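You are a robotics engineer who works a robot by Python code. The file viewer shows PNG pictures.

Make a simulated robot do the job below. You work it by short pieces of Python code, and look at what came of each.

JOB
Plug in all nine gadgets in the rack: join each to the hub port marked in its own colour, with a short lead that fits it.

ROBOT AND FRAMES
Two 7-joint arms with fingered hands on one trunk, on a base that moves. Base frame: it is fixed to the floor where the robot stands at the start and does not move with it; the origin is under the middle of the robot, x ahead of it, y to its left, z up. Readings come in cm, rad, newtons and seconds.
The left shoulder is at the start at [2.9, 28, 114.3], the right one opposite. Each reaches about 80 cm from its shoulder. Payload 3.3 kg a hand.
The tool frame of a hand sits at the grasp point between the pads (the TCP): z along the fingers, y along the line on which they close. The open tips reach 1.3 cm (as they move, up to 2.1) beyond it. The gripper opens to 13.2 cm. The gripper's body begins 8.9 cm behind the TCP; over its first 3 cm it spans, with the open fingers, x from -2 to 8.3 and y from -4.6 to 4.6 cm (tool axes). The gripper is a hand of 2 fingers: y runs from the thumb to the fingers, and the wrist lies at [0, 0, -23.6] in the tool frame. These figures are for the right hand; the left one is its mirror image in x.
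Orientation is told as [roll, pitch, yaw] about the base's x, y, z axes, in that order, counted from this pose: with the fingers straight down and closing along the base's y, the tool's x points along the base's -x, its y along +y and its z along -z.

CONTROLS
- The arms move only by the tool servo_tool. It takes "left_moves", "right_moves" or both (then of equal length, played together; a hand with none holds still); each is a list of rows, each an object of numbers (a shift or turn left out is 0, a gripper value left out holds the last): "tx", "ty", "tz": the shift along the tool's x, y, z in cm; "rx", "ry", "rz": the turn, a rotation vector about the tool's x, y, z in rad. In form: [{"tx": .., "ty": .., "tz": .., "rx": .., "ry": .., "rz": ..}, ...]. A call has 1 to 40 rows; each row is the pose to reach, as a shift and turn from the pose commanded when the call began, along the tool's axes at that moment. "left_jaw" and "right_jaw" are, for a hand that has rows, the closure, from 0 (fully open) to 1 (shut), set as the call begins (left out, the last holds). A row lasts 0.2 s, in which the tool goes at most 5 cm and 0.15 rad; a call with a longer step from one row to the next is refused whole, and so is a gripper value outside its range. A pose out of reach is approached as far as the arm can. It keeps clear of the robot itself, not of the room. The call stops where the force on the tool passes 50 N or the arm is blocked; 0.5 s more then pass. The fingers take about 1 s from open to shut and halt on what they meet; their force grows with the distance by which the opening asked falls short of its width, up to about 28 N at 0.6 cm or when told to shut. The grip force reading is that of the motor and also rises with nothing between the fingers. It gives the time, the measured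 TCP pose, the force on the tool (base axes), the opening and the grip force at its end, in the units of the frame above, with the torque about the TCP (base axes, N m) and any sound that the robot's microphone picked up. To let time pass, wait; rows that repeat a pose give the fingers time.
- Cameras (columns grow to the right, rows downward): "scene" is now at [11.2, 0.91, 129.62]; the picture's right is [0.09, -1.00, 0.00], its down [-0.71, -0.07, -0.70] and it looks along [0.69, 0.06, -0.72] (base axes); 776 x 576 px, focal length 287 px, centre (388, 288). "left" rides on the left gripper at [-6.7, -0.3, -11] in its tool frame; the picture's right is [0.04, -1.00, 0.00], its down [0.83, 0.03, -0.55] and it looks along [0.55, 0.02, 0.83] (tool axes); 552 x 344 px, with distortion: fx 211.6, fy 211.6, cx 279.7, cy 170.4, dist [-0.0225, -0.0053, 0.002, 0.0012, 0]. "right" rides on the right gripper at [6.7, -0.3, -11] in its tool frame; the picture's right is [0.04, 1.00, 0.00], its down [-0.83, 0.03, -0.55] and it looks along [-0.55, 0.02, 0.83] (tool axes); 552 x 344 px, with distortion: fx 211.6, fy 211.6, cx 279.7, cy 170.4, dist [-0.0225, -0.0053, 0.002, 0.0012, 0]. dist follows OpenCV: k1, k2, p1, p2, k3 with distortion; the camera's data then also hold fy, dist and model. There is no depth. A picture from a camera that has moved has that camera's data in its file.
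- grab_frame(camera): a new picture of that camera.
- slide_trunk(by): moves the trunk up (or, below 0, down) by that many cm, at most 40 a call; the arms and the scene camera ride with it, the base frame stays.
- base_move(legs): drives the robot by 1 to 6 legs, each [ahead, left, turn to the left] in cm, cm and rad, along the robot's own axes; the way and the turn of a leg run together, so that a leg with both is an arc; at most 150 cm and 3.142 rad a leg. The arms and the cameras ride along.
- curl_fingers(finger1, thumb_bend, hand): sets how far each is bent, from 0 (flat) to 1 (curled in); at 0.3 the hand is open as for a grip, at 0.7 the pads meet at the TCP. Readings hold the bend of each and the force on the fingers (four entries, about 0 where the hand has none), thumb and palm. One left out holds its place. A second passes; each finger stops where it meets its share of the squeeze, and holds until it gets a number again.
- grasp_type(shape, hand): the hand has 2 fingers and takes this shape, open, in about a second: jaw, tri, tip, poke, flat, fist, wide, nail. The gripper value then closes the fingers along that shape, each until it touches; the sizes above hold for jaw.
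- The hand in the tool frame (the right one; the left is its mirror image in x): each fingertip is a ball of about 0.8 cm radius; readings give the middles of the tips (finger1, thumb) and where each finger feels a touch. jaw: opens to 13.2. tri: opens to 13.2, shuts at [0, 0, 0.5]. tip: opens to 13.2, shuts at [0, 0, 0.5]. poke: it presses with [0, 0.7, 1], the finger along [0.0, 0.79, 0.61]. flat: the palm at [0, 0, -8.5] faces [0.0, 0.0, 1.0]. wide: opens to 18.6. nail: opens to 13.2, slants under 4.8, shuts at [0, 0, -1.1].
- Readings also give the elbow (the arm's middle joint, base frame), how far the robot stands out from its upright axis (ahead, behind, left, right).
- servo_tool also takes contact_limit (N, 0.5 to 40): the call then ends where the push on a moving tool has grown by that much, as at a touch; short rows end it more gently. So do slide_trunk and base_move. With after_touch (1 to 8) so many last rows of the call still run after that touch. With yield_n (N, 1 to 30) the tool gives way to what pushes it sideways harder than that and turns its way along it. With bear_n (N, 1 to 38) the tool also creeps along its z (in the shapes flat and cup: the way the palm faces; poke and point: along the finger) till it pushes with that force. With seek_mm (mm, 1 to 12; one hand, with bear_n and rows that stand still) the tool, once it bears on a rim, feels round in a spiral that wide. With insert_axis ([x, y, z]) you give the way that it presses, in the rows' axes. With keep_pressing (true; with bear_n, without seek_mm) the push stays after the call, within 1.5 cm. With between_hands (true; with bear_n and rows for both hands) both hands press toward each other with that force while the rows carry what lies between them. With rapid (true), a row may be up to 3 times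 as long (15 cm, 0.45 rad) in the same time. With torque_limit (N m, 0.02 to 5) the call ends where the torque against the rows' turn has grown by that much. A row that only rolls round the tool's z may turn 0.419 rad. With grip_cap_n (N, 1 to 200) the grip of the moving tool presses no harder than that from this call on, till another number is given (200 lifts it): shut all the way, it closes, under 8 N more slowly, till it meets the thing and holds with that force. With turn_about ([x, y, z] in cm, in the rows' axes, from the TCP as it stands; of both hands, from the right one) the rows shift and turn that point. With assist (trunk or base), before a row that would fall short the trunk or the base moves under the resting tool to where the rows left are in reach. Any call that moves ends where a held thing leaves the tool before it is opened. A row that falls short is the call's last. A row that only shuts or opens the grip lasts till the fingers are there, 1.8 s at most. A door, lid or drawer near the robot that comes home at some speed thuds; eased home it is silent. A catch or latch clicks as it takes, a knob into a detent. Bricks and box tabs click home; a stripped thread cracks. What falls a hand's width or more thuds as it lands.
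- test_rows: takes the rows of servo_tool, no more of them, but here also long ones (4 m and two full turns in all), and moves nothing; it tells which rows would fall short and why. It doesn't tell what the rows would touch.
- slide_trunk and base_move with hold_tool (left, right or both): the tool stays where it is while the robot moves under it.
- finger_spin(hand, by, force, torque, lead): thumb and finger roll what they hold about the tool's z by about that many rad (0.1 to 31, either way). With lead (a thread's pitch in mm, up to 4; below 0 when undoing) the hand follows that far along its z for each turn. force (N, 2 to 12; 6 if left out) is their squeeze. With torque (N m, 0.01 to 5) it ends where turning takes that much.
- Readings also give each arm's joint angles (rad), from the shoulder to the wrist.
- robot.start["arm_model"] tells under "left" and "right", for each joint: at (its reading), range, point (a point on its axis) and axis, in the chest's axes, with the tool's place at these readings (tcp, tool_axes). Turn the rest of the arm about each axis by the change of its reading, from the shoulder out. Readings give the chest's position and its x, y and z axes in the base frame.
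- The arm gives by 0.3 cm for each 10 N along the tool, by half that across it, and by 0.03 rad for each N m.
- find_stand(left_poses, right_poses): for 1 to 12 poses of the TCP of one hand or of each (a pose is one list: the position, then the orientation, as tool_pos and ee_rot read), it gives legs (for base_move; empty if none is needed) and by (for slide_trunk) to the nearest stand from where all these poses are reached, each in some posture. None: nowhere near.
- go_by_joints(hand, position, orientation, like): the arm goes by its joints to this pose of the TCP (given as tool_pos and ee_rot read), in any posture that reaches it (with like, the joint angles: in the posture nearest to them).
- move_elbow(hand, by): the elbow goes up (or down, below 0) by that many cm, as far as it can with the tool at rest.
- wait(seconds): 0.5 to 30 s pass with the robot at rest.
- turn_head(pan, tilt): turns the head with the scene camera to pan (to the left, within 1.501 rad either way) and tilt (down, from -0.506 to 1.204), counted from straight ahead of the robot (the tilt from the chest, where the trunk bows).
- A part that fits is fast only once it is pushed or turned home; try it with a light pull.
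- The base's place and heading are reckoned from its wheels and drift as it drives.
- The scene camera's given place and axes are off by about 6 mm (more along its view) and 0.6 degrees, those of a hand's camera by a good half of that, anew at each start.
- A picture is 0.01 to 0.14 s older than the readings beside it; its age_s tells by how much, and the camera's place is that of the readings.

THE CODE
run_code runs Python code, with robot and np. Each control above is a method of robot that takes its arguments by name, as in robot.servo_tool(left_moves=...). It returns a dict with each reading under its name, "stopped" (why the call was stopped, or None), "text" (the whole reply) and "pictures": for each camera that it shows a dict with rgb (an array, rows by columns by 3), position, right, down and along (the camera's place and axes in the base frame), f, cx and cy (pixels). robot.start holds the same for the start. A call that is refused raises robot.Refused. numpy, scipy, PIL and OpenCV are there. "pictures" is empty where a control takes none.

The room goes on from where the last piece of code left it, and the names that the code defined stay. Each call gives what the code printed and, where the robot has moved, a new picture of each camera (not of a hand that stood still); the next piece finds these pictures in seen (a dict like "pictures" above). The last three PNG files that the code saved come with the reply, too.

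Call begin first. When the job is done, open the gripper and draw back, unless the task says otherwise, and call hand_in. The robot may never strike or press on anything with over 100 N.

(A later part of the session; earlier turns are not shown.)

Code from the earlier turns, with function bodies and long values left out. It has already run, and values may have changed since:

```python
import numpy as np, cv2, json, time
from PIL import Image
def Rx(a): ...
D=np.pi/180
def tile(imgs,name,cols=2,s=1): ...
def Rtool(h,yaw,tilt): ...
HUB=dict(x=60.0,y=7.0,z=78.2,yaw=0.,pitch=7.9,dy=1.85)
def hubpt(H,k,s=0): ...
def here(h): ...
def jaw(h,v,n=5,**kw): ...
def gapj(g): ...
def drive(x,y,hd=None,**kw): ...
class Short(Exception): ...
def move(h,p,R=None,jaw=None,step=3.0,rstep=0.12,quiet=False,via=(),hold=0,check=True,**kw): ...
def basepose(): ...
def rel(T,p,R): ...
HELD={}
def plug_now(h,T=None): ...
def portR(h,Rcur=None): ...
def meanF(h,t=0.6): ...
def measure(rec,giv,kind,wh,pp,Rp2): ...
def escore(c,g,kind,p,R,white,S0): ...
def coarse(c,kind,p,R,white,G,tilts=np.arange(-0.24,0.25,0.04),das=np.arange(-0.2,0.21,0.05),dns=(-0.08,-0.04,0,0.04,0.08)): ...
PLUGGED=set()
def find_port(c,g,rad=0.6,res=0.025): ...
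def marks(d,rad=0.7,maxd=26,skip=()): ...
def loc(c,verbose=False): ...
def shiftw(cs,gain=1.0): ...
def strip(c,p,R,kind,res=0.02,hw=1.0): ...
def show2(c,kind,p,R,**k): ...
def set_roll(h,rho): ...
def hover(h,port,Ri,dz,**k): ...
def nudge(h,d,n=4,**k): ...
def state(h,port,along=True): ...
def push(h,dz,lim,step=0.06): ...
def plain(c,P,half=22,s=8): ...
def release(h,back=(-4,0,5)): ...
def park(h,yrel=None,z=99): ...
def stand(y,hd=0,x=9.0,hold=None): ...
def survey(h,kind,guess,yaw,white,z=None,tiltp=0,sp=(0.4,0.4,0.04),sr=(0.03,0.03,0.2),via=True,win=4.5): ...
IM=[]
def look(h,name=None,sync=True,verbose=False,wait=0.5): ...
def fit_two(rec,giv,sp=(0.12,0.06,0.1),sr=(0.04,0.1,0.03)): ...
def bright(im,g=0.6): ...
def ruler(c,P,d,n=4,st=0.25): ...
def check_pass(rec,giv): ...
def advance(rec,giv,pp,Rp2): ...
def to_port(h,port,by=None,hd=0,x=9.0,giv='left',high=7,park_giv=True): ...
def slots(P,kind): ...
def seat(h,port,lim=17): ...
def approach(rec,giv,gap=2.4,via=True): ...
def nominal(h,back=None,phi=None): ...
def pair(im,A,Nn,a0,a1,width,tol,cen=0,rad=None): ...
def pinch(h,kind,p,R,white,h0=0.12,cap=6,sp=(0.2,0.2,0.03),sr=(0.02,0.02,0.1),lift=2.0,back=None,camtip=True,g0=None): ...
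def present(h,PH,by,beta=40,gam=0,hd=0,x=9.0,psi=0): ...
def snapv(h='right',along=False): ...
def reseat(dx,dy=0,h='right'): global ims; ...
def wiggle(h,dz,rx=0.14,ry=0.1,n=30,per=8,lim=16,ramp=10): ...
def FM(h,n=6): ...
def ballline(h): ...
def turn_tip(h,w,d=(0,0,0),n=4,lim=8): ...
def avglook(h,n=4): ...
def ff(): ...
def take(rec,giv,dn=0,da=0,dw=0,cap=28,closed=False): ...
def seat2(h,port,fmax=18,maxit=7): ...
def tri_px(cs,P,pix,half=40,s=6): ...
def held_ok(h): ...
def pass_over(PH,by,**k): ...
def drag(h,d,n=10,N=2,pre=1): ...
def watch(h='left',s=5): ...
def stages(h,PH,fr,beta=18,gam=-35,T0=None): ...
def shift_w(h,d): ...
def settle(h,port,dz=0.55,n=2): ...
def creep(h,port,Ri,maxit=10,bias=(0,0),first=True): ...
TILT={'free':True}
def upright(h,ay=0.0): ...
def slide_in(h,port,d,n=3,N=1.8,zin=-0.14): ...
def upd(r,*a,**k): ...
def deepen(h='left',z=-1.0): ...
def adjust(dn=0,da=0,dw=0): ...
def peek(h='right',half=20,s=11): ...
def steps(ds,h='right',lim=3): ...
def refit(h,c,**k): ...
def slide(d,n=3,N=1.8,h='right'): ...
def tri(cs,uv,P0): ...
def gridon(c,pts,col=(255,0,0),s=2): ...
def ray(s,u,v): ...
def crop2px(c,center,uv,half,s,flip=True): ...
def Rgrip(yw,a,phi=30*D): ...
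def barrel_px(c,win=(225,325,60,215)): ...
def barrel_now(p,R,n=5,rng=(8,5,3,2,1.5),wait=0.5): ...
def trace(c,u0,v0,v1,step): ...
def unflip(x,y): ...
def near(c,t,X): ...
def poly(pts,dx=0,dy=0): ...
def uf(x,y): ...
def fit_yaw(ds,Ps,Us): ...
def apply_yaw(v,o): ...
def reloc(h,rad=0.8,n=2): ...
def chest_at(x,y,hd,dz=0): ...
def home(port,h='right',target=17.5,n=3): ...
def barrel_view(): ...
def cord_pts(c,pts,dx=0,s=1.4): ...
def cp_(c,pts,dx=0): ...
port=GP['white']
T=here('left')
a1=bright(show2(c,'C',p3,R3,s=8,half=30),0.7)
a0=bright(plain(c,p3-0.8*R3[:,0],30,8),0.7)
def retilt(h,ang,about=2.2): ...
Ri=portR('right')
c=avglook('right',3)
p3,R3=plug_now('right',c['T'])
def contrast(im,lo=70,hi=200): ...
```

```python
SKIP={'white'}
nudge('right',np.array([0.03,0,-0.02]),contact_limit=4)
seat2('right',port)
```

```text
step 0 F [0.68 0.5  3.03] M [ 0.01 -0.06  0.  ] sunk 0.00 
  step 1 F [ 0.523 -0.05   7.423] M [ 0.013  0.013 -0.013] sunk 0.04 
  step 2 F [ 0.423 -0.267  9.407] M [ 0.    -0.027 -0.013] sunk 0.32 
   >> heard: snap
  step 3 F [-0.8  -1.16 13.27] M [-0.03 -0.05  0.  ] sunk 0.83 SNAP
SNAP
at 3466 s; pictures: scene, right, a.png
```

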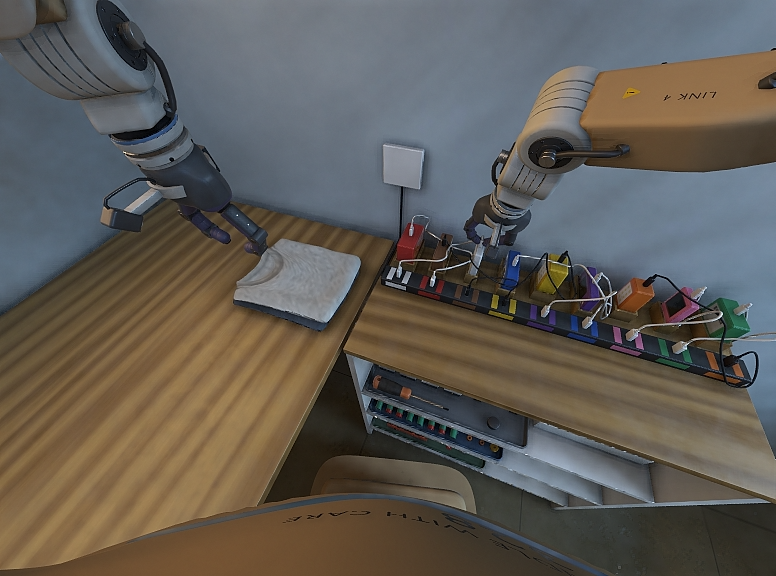

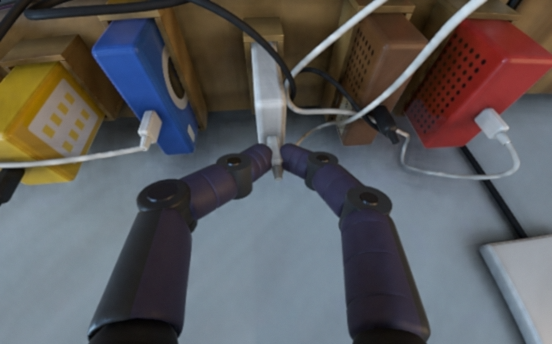

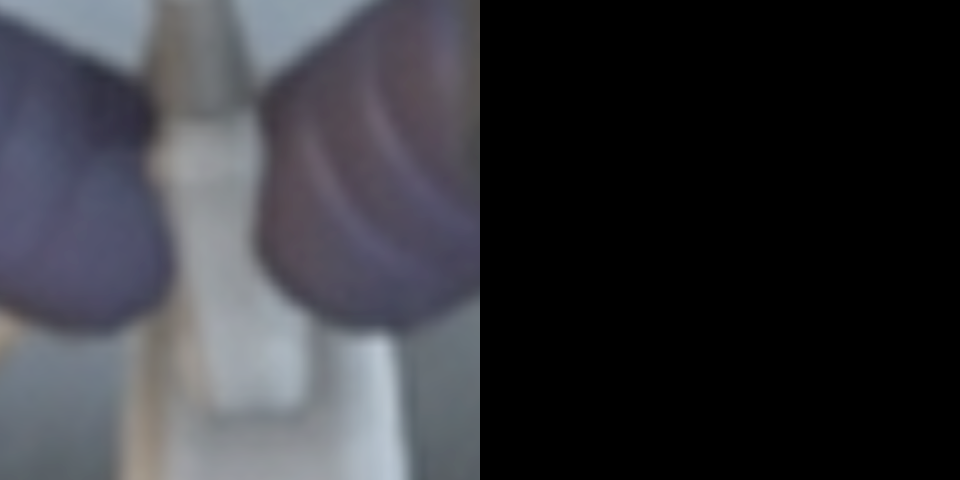

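```python
home(port,n=2,target=17); im_h=np.array(Image.open('a.png'))[:,:800]
release('right',back=(-2,0,5))
SKIP=set(); TILT['free']=True; TILT['skip']=False; PLUGGED.add('white')
c=avglook('right',3); a1=bright(plain(c,port+[0,0,1],25,8),0.7)
move('right',(55,22,97),Rtool('right',0,30),quiet=True,contact_limit=3); c=look('right')
tile([im_h,a1,cv2.resize(bright(c['rgb'][::-1,::-1],0.7),None,fx=1.45,fy=1.45,interpolation=cv2.INTER_CUBIC)],'a.png',2)
```

```text
F [-0.918 -1.154 13.021] z 86.98
F [-2.073 -1.066 14.021] z 86.96
F [-1.021 -1.526 17.411] z 87.07
right pos [63.56 21.41 94.27] rot [ 0.125 -0.411 -0.068] F [0.0, -0.4, 1.2] gap 2.29 grip 0.0 q [ 2.11  0.17 -2.04  1.51 -1.12  0.09  1.65] | stop: None
at 3486 s; pictures: scene, right, a.png
```

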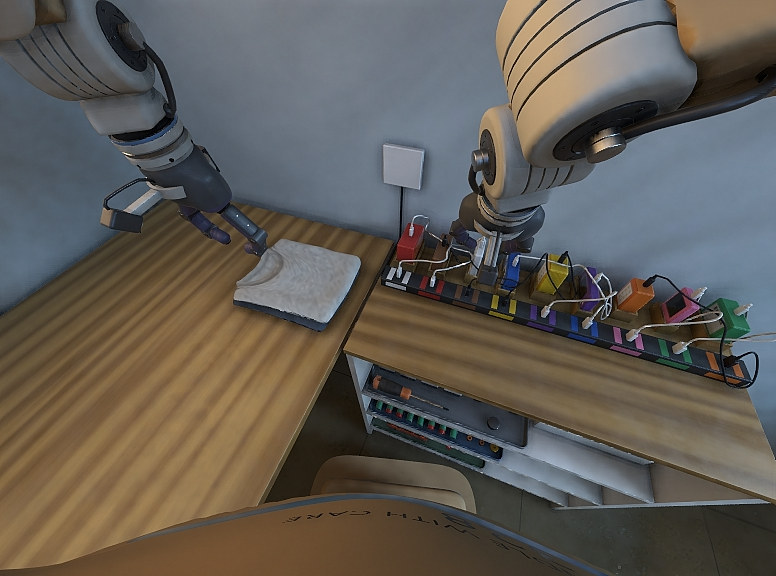

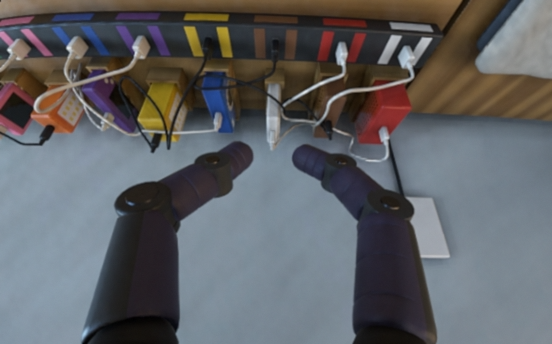

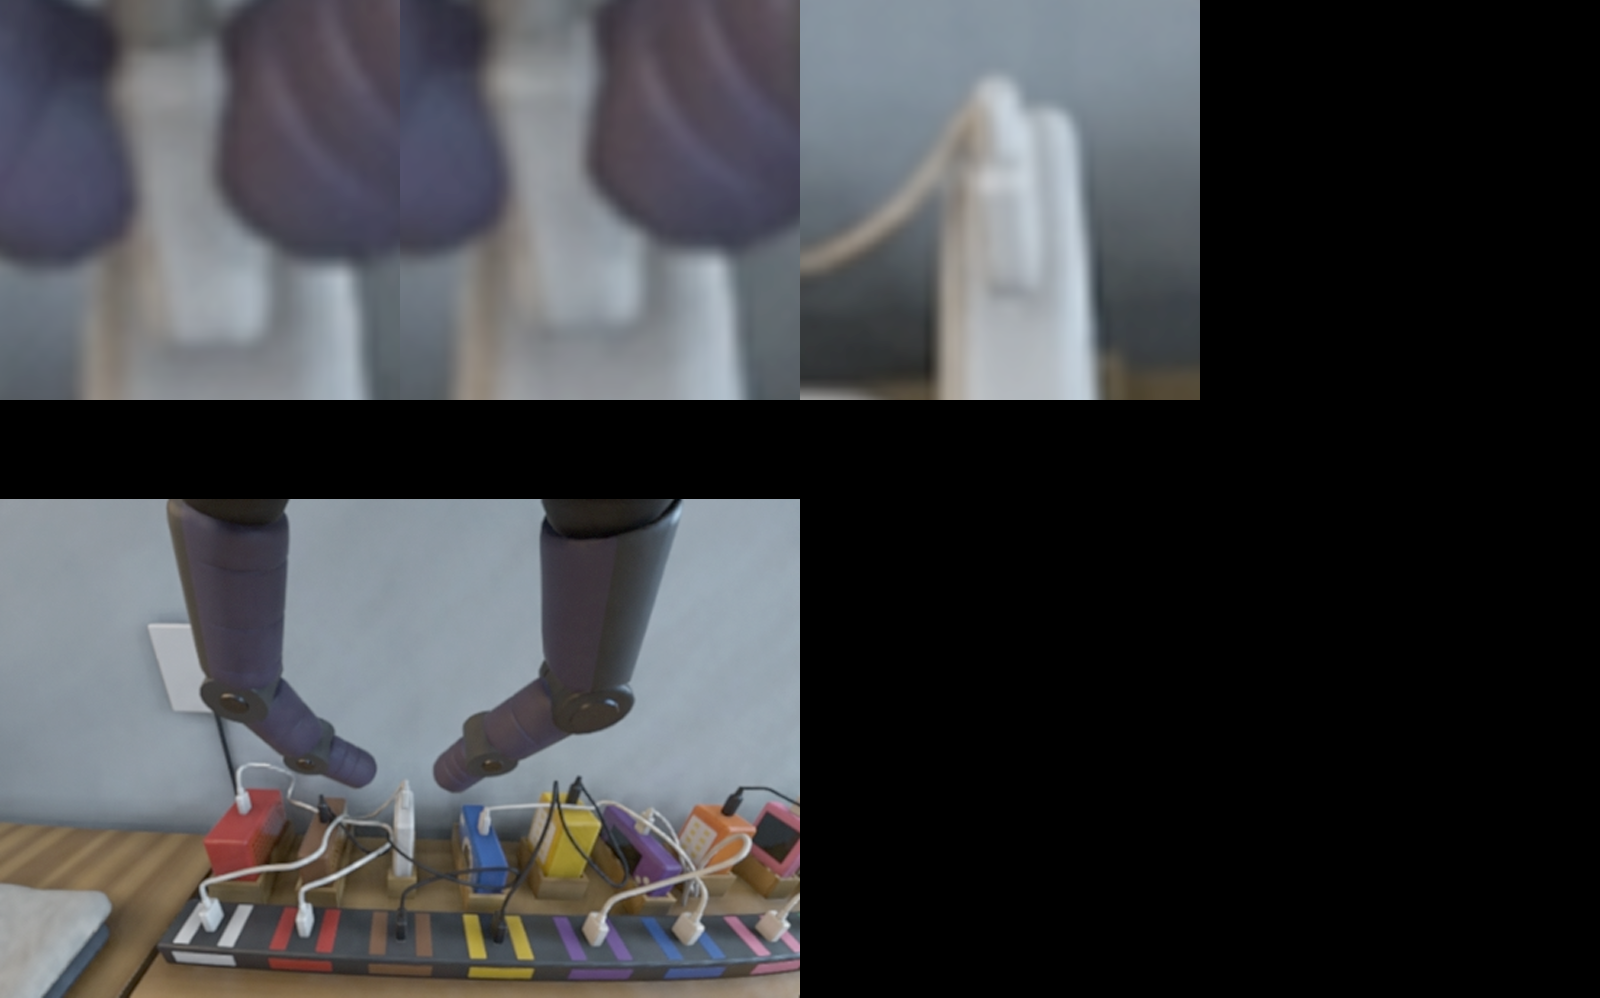

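```python
GY={}
jaw('right',gapj(5.5),n=5,quiet=True)
def inspect_at(y,x=53.5,z=81.5,tilt=35):
    move('right',(x,y,z),Rtool('right',0,tilt),step=2,quiet=True,contact_limit=2.5)
    c=avglook('right',4); GY[round(y)]=c; print(y,c['nm'],c['shift']); return c
move('right',(49,24,90),Rtool('right',0,35),quiet=True,contact_limit=3)
move('right',(49,29.6,83),Rtool('right',0,35),quiet=True,contact_limit=3)
for y in (29.6,21.9,14.2): inspect_at(y)
tile([cv2.resize(bright(GY[k]['rgb'][::-1,::-1][60:260,130:430],0.7),None,fx=2.6,fy=2.6,interpolation=cv2.INTER_CUBIC) for k in (30,22,14)],'a.png',2)
```

```text
Traceback (most recent call last):
  File "code355", line 7, in <module>
    move('right',(49,29.6,83),Rtool('right',0,35),quiet=True,contact_limit=3)
    ~~~~^^^^^^^^^^^^^^^^^^^^^^^^^^^^^^^^^^^^^^^^^^^^^^^^^^^^^^^^^^^^^^^^^^^^^
  File "code31", line 9, in move
    if not t.startswith('every row'): raise Short(t)
                                      ^^^^^^^^^^^^^^
Short: right hand would fall short: row 2, 3 (row 2: the arm would meet the robot's body; short by 2.6 cm and 0.0 rad; another posture of the arm reaches the last pose; with assist the robot looks for a place from which the rows are in reach)
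right fingertips at the last pose, as now bent (base frame): [[52.2, 31.5, 82.7], [51.9, 24.4, 82.7]]
at 3492 s; pictures: scene, right
```

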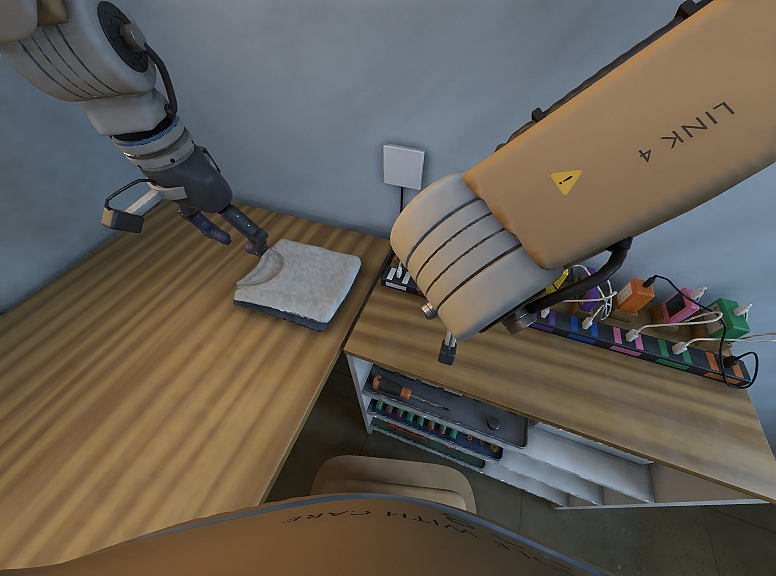

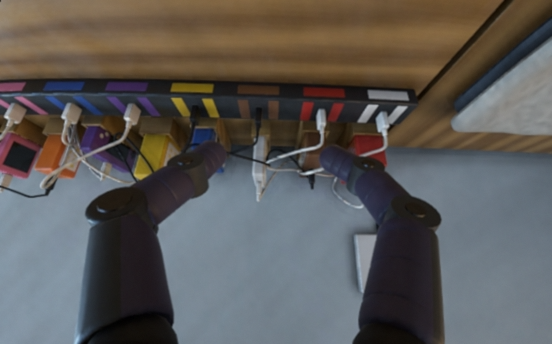

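```python
def inspect_at(y,x=53.5,z=82,tilt=32,yaw=25,gap=None):
    move('right',(x,y-(59.5-x)*np.tan(yaw*D),z),Rtool('right',yaw,tilt),step=2,quiet=True,contact_limit=2.5)
    c=avglook('right',4); GY[round(y)]=c; print(y,c['nm'],c['shift']); return c
move('right',(51,24,88),Rtool('right',25,32),quiet=True,contact_limit=3)
for y in (33,29.6,21.9,14.2):
    try: inspect_at(y,x=53)
    except Short as e: print(y,'short')
def crops(ks): tile([cv2.resize(bright(GY[k]['rgb'][::-1,::-1][50:250,130:430],0.7),None,fx=2.6,fy=2.6,interpolation=cv2.INTER_CUBIC) for k in ks if k in GY],'a.png',2)
crops((33,30,22,14))
```

```text
33 2 [-0.023 -0.018 -0.037]
29.6 1 [ 0.018 -0.019  0.047]
21.9 1 [0.015 0.066 0.012]
14.2 1 [-0.041  0.069 -0.035]
at 3515 s; pictures: scene, right, a.png
```

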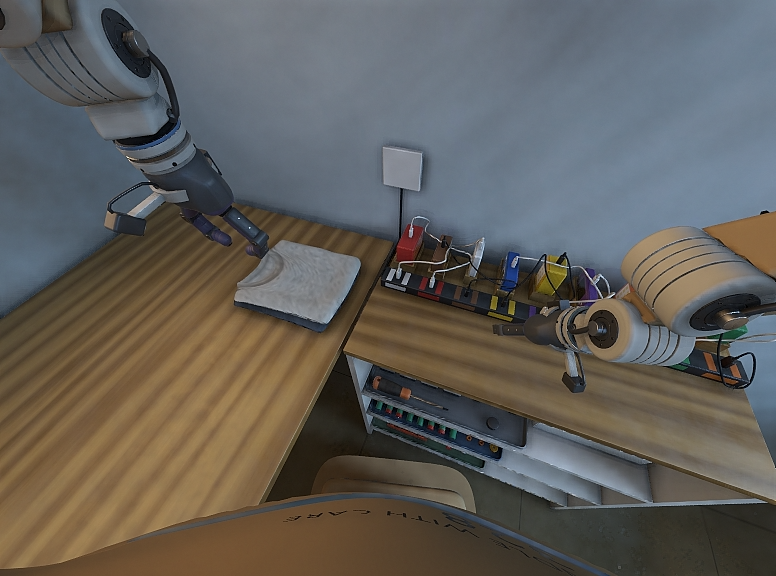

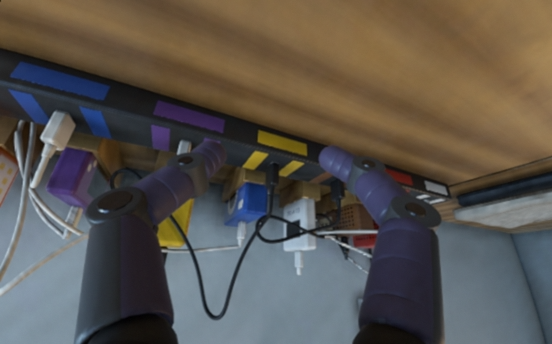

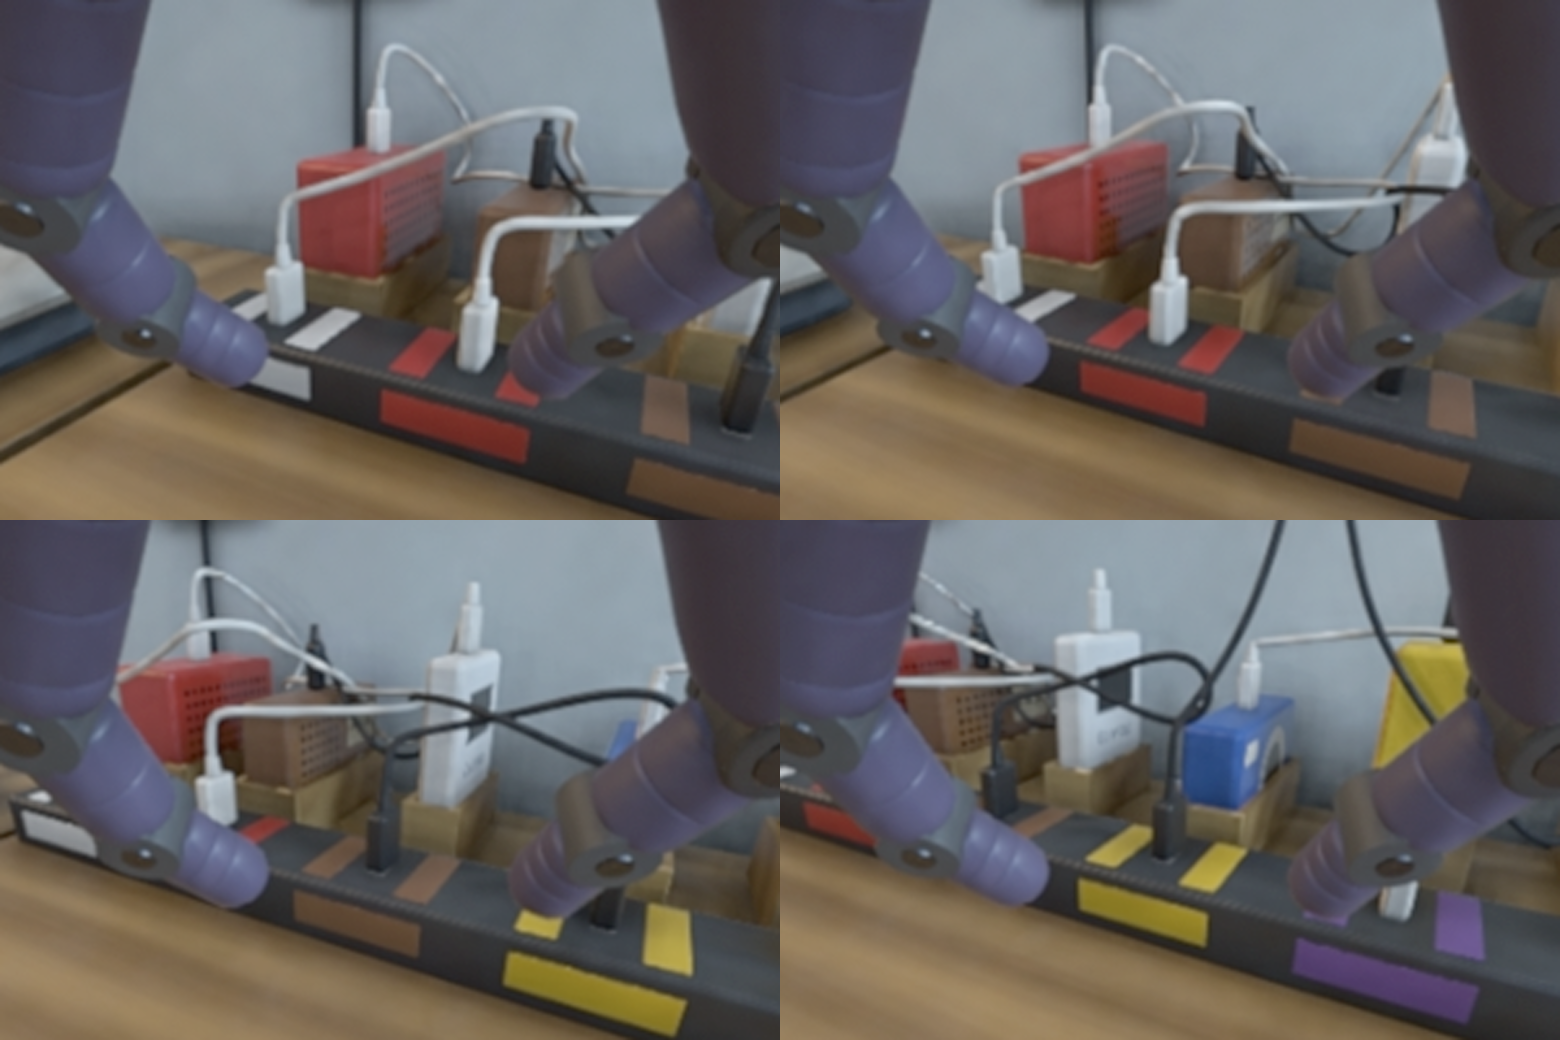

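```python
move('right',(46,8,90),Rtool('right',25,25),quiet=True,contact_limit=3); park('right')
stand(10); print(basepose())
move('right',(48,2,86),Rtool('right',25,32),quiet=True,contact_limit=3)
for y in (6.4,-1.3,-9.0):
    try: inspect_at(y,x=52.5,z=81.5)
    except Short as e: print(y,'short')
T=here('right'); move('right',T[0]+[-4,0,1],None,quiet=True,contact_limit=3)
stand(-6,hold='right')
for y in (-16.7,-24.4):
    try: inspect_at(y,x=52.5,z=81.5)
    except Short as e: print(y,'short')
crops((6,-1,-9,-17,-24))
```

```text
Traceback (most recent call last):
  File "code357", line 1, in <module>
    move('right',(46,8,90),Rtool('right',25,25),quiet=True,contact_limit=3); park('right')
    ~~~~^^^^^^^^^^^^^^^^^^^^^^^^^^^^^^^^^^^^^^^^^^^^^^^^^^^^^^^^^^^^^^^^^^^
  File "code31", line 9, in move
    if not t.startswith('every row'): raise Short(t)
                                      ^^^^^^^^^^^^^^
Short: right hand would fall short: row 3, 4 (row 3: joint 3, 4 at its end (1 is at the shoulder); short by 1.2 cm and 0.0 rad; the last pose is in reach with the trunk moved by 10.0 cm; with assist the robot looks for a place from which the rows are in reach)
right fingertips at the last pose, as now bent (base frame): [[46.4, 9.9, 89.5], [49.1, 3.4, 89.4]]
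at 3515 s; pictures: scene
```

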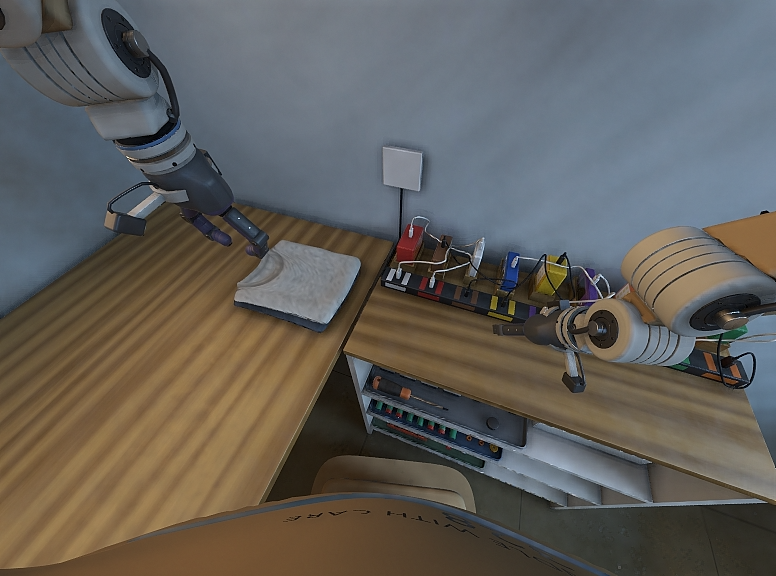

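```python
move('right',(50,10,86),Rtool('right',25,22),quiet=True,contact_limit=3)
stand(12,hold='right'); print(basepose())
for y in (6.4,-1.3):
    try: inspect_at(y,x=52.5,z=81.5)
    except Short as e: print(y,'short')
T=here('right'); move('right',T[0]+[-2,0,1],None,quiet=True,contact_limit=3)
stand(0,hold='right')
for y in (-9.0,-16.7):
    try: inspect_at(y,x=52.5,z=81.5)
    except Short as e: print(y,'short')
T=here('right'); move('right',T[0]+[-2,0,1],None,quiet=True,contact_limit=3)
stand(-12,hold='right')
for y in (-24.4,):
    try: inspect_at(y,x=51.5,z=82.5)
    except Short as e: print(y,'short')
crops((6,-1,-9,-17,-24))
```

```text
base [ 8.455 21.579  0.001] None
base [ 8.91  12.638  0.003] None
[ 8.91  12.638  0.003]
6.4 2 [-0.005  0.028  0.061]
-1.3 2 [0.083 0.082 0.047]
base [ 9.15  -0.114  0.002] None
-9.0 3 [ 0.007 -0.04  -0.008]
-16.7 2 [ 0.02  -0.06   0.036]
base [  8.766 -11.966   0.001] None
-24.4 1 [ 0.035 -0.029  0.045]
at 3560 s; pictures: scene, right, left, a.png
```

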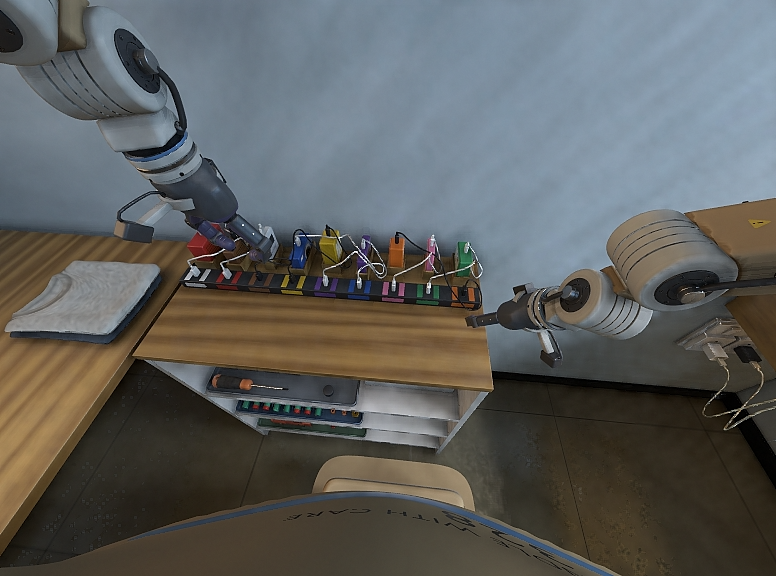

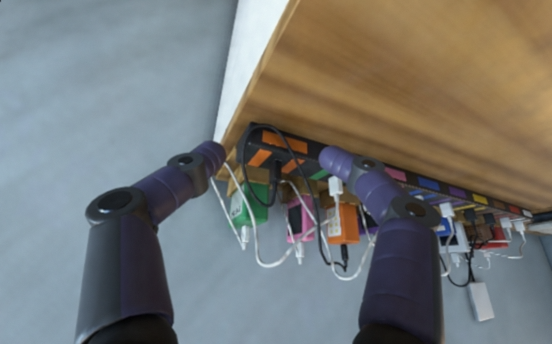

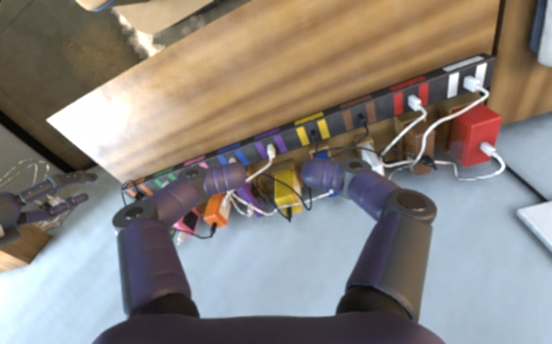

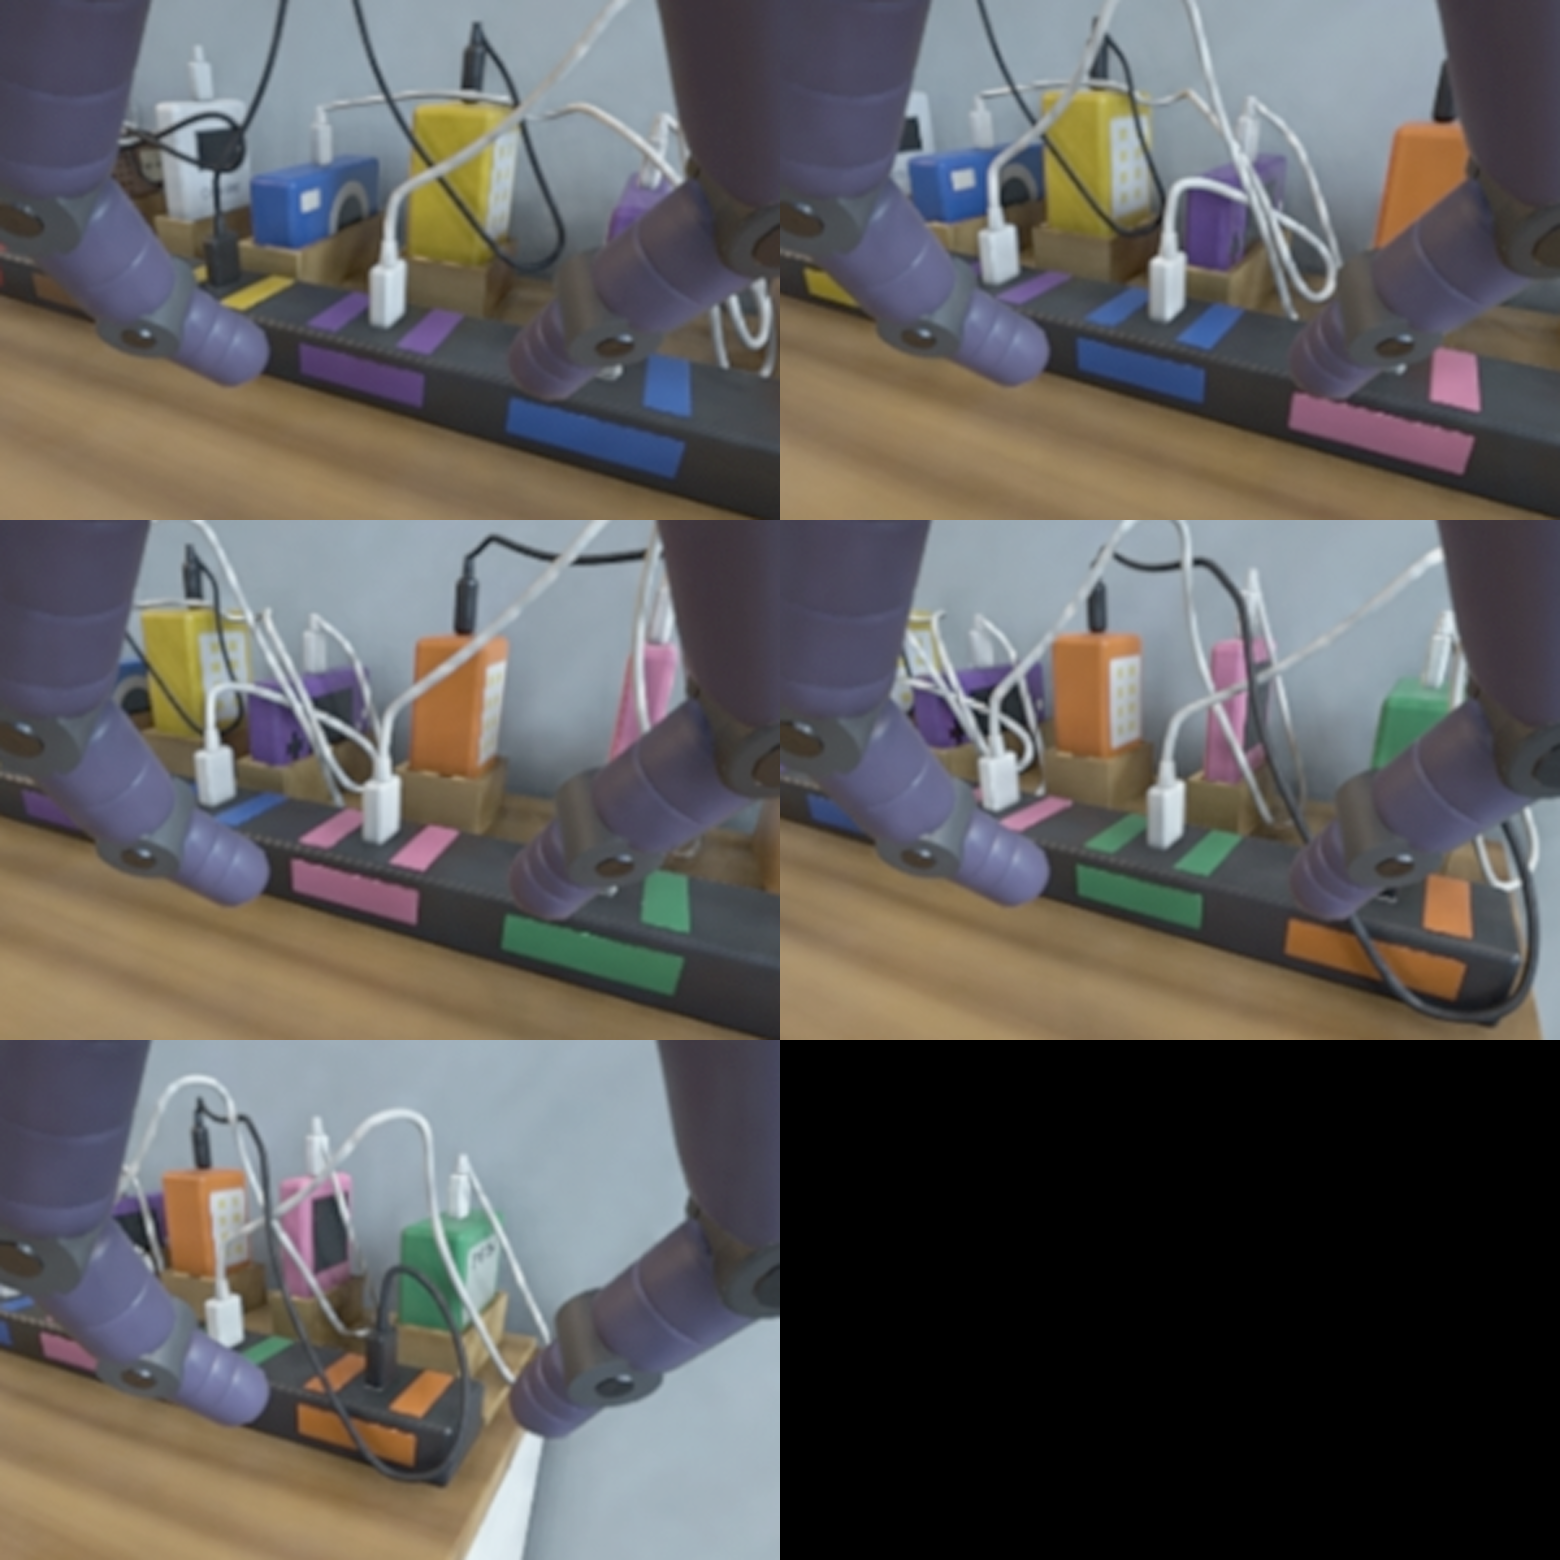

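```python
import inspect
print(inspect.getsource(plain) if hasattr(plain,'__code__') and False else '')
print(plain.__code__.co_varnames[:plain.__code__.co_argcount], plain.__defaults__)
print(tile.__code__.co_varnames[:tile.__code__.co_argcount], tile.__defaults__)
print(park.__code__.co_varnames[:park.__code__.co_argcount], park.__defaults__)
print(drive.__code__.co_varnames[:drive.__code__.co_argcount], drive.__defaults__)
print(type(GY[-24]), GY[-24].keys() if isinstance(GY[-24],dict) else None)
print(here('right'), here('left'))
```

```text
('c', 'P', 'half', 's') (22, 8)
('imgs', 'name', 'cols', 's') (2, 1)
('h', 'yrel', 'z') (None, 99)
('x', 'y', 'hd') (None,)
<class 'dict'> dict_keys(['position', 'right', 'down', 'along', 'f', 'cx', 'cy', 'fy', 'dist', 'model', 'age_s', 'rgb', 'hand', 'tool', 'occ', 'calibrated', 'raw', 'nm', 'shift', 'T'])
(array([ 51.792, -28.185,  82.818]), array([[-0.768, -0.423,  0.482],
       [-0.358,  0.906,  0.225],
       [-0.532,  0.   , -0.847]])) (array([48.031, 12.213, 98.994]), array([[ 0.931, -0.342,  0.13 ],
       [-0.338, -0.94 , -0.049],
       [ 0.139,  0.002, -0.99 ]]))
at 3560 s; pictures: none, as the robot has not moved
```

```python
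ims=[]
for key,k in [(-24,8),(-17,7),(-9,5),(-1,4),(6,3),(14,2)]:
    c=GY[key]
    try:
        ims.append(plain(c,hubpt(HUB,k)+np.array([0,0,0.6]),22,9))
    except Exception as e:
        print(key,k,e)
tile(ims,'hubcheck.png',3,1)
from PIL import Image
Image.fromarray(GY[-24]['rgb']).resize((1104,688),Image.LANCZOS).save('gy24.png')
```

```text
at 3560 s; pictures: hubcheck.png, gy24.png
```

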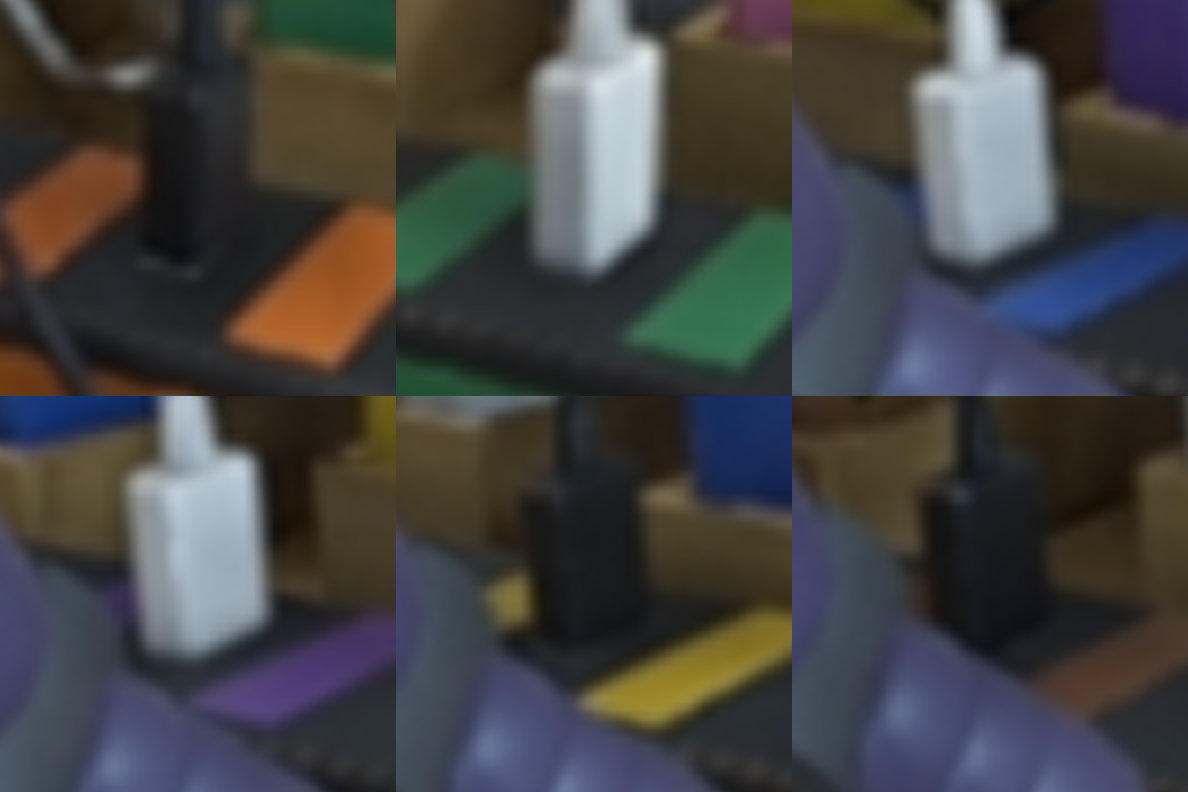

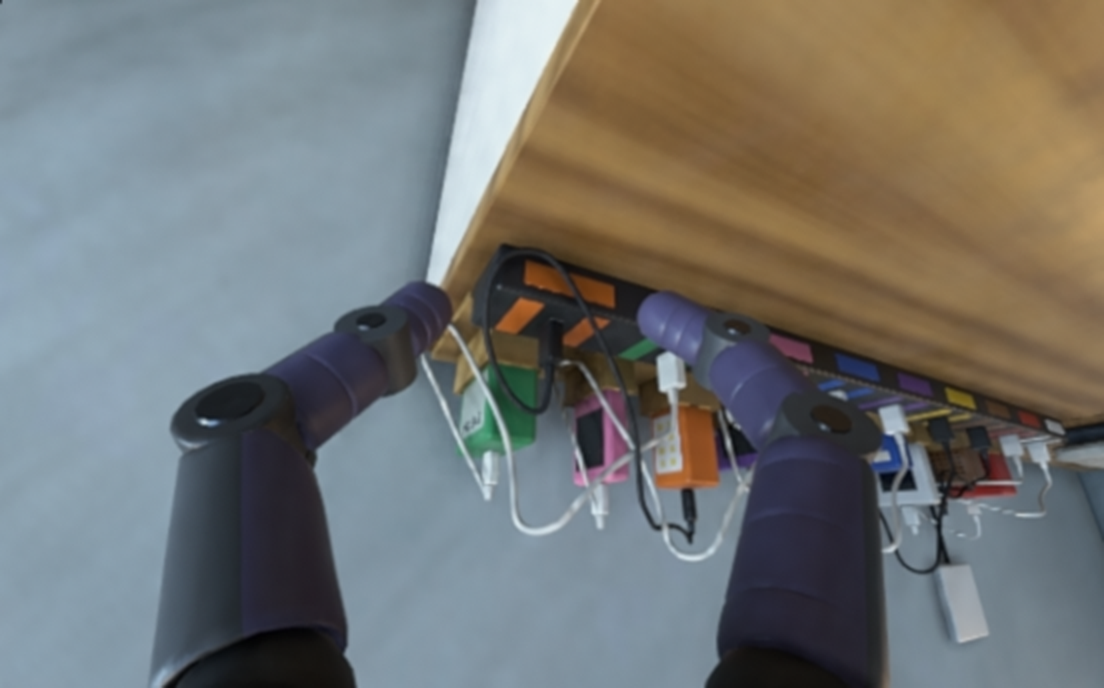

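```python
T=here('right')
r=move('right',T[0]+np.array([-4,-1,6]),None,contact_limit=3)
print(here('right')[0])
r=park('right')
print(here('right')[0], here('left')[0])
```

```text
right pos [ 47.49 -28.91  88.69] rot [ 0.001 -0.561  0.433] F [0.7, -0.1, 0.1] gap 5.49 grip 0.1 q [ 2.    0.56 -2.08  2.4  -0.99 -0.53  1.28] | stop: None
[ 47.701 -29.103  88.781]
[ 47.823 -36.027  98.931] [48.031 12.213 98.994]
at 3565 s; pictures: scene, right
```

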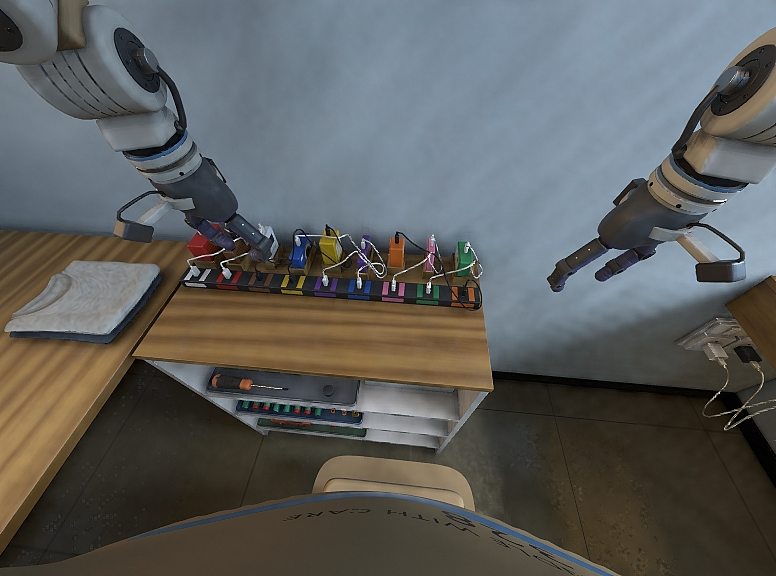

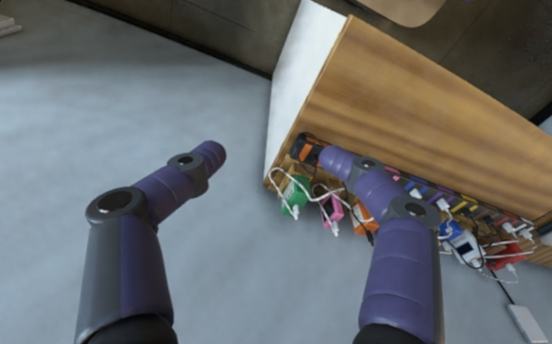

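```python
r=robot.grasp_type(shape='jaw',hand='left')
jaw('left',0.0,n=6); jaw('right',0.0,n=6)
r=robot.base_move(legs=[[-12,0,0]])
print(r['text'][:900])
from PIL import Image
c=robot.grab_frame(camera='scene')
p=c['pictures']['scene'] if 'pictures' in c else c
im=Image.fromarray(p['rgb'])
im.crop((160,170,520,330)).resize((1440,640),Image.LANCZOS).save('final_scene.png')
```

```text
left pos [48.11 12.29 98.9 ] rot [0.002 0.139 2.793] F [0.2, 0.1, -0.2] gap 13.18 grip 0.0 q [ 2.38  0.59 -2.09  2.   -1.18  0.43  1.02] | stop: None
right pos [ 47.73 -36.01  98.72] rot [-0.004 -0.138  0.352] F [0.7, 0.8, -0.3] gap 13.1 grip 0.0 q [ 2.34  0.6  -2.02  2.01 -1.23  0.4   1.03] | stop: None
clock: 3571.2
left_tool_pos: [38.31, 11.35, 98.82]
left_ee_rot: [0.001, 0.136, 2.74]
left_wrist_force: [-0.4, -0.1, 0.4]
left_moment: [0.04, -0.02, 0.01]
left_finger_gap: 13.18
left_gripper_force: 0.1
left_shape: jaw
left_bend: [0.3, 0.3]
left_finger forces: [0.1, 0.0, 0.0, 0.1, 0.0, 0.1]
left_fingertips: [[0.03, 7.42, 0.44], [0.04, -7.4, 0.53]]
left_joint angles: [2.379, 0.588, -2.094, 1.991, -1.176, 0.426, 1.011]
left_elbow: [21.87, 29.77, 132.29]
right_tool_pos: [35.53, -36.99, 98.66]
right_ee_rot: [-0.002, -0.134, 0.299]
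right_wrist_force: [0.0, -0.4, 0.2]
right_moment: [0.01, 0.0, 0.0]
right_finger_gap: 13.1
right_gripper_force: 0.0
right_shape: jaw
right_bend: [0.3, 0.3]
right_finger forces: [0.1, 0.0, 0.0, 0.0, 0.0, 0.0]
right_fingertips: [[0.0, 7.43, 0.52], [0.01, -7.57, 0.44]]
right_joint angles: [2.334, 0.593, -2.025, 2.002, -1.229, 0.405, 1.026]
right_elbow: [18.25, -54.4, 131
at 3571 s; pictures: scene, right, left, final_scene.png
```

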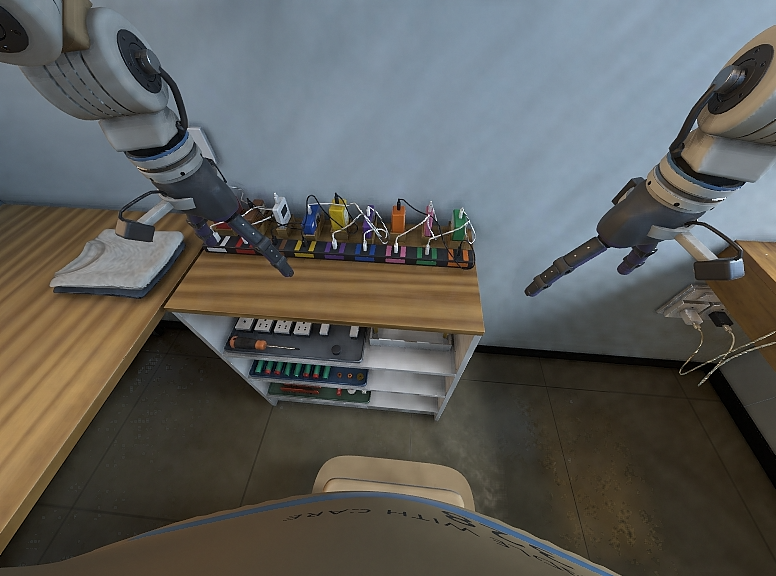

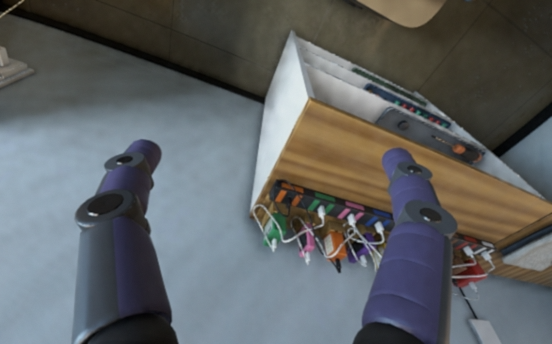

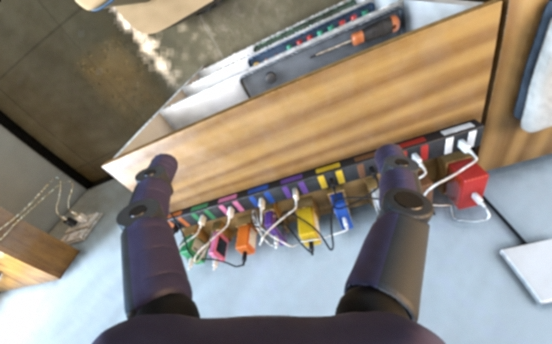

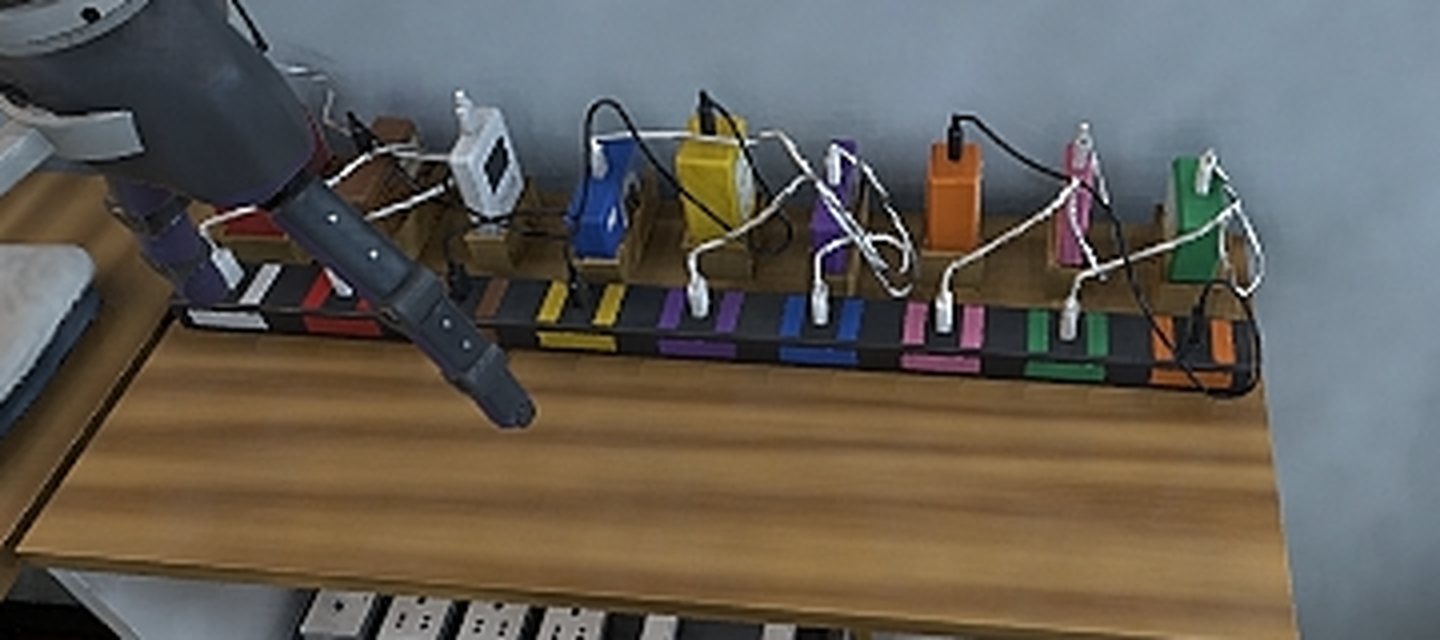

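Request:
hand_in()

```text
Handed in.
```

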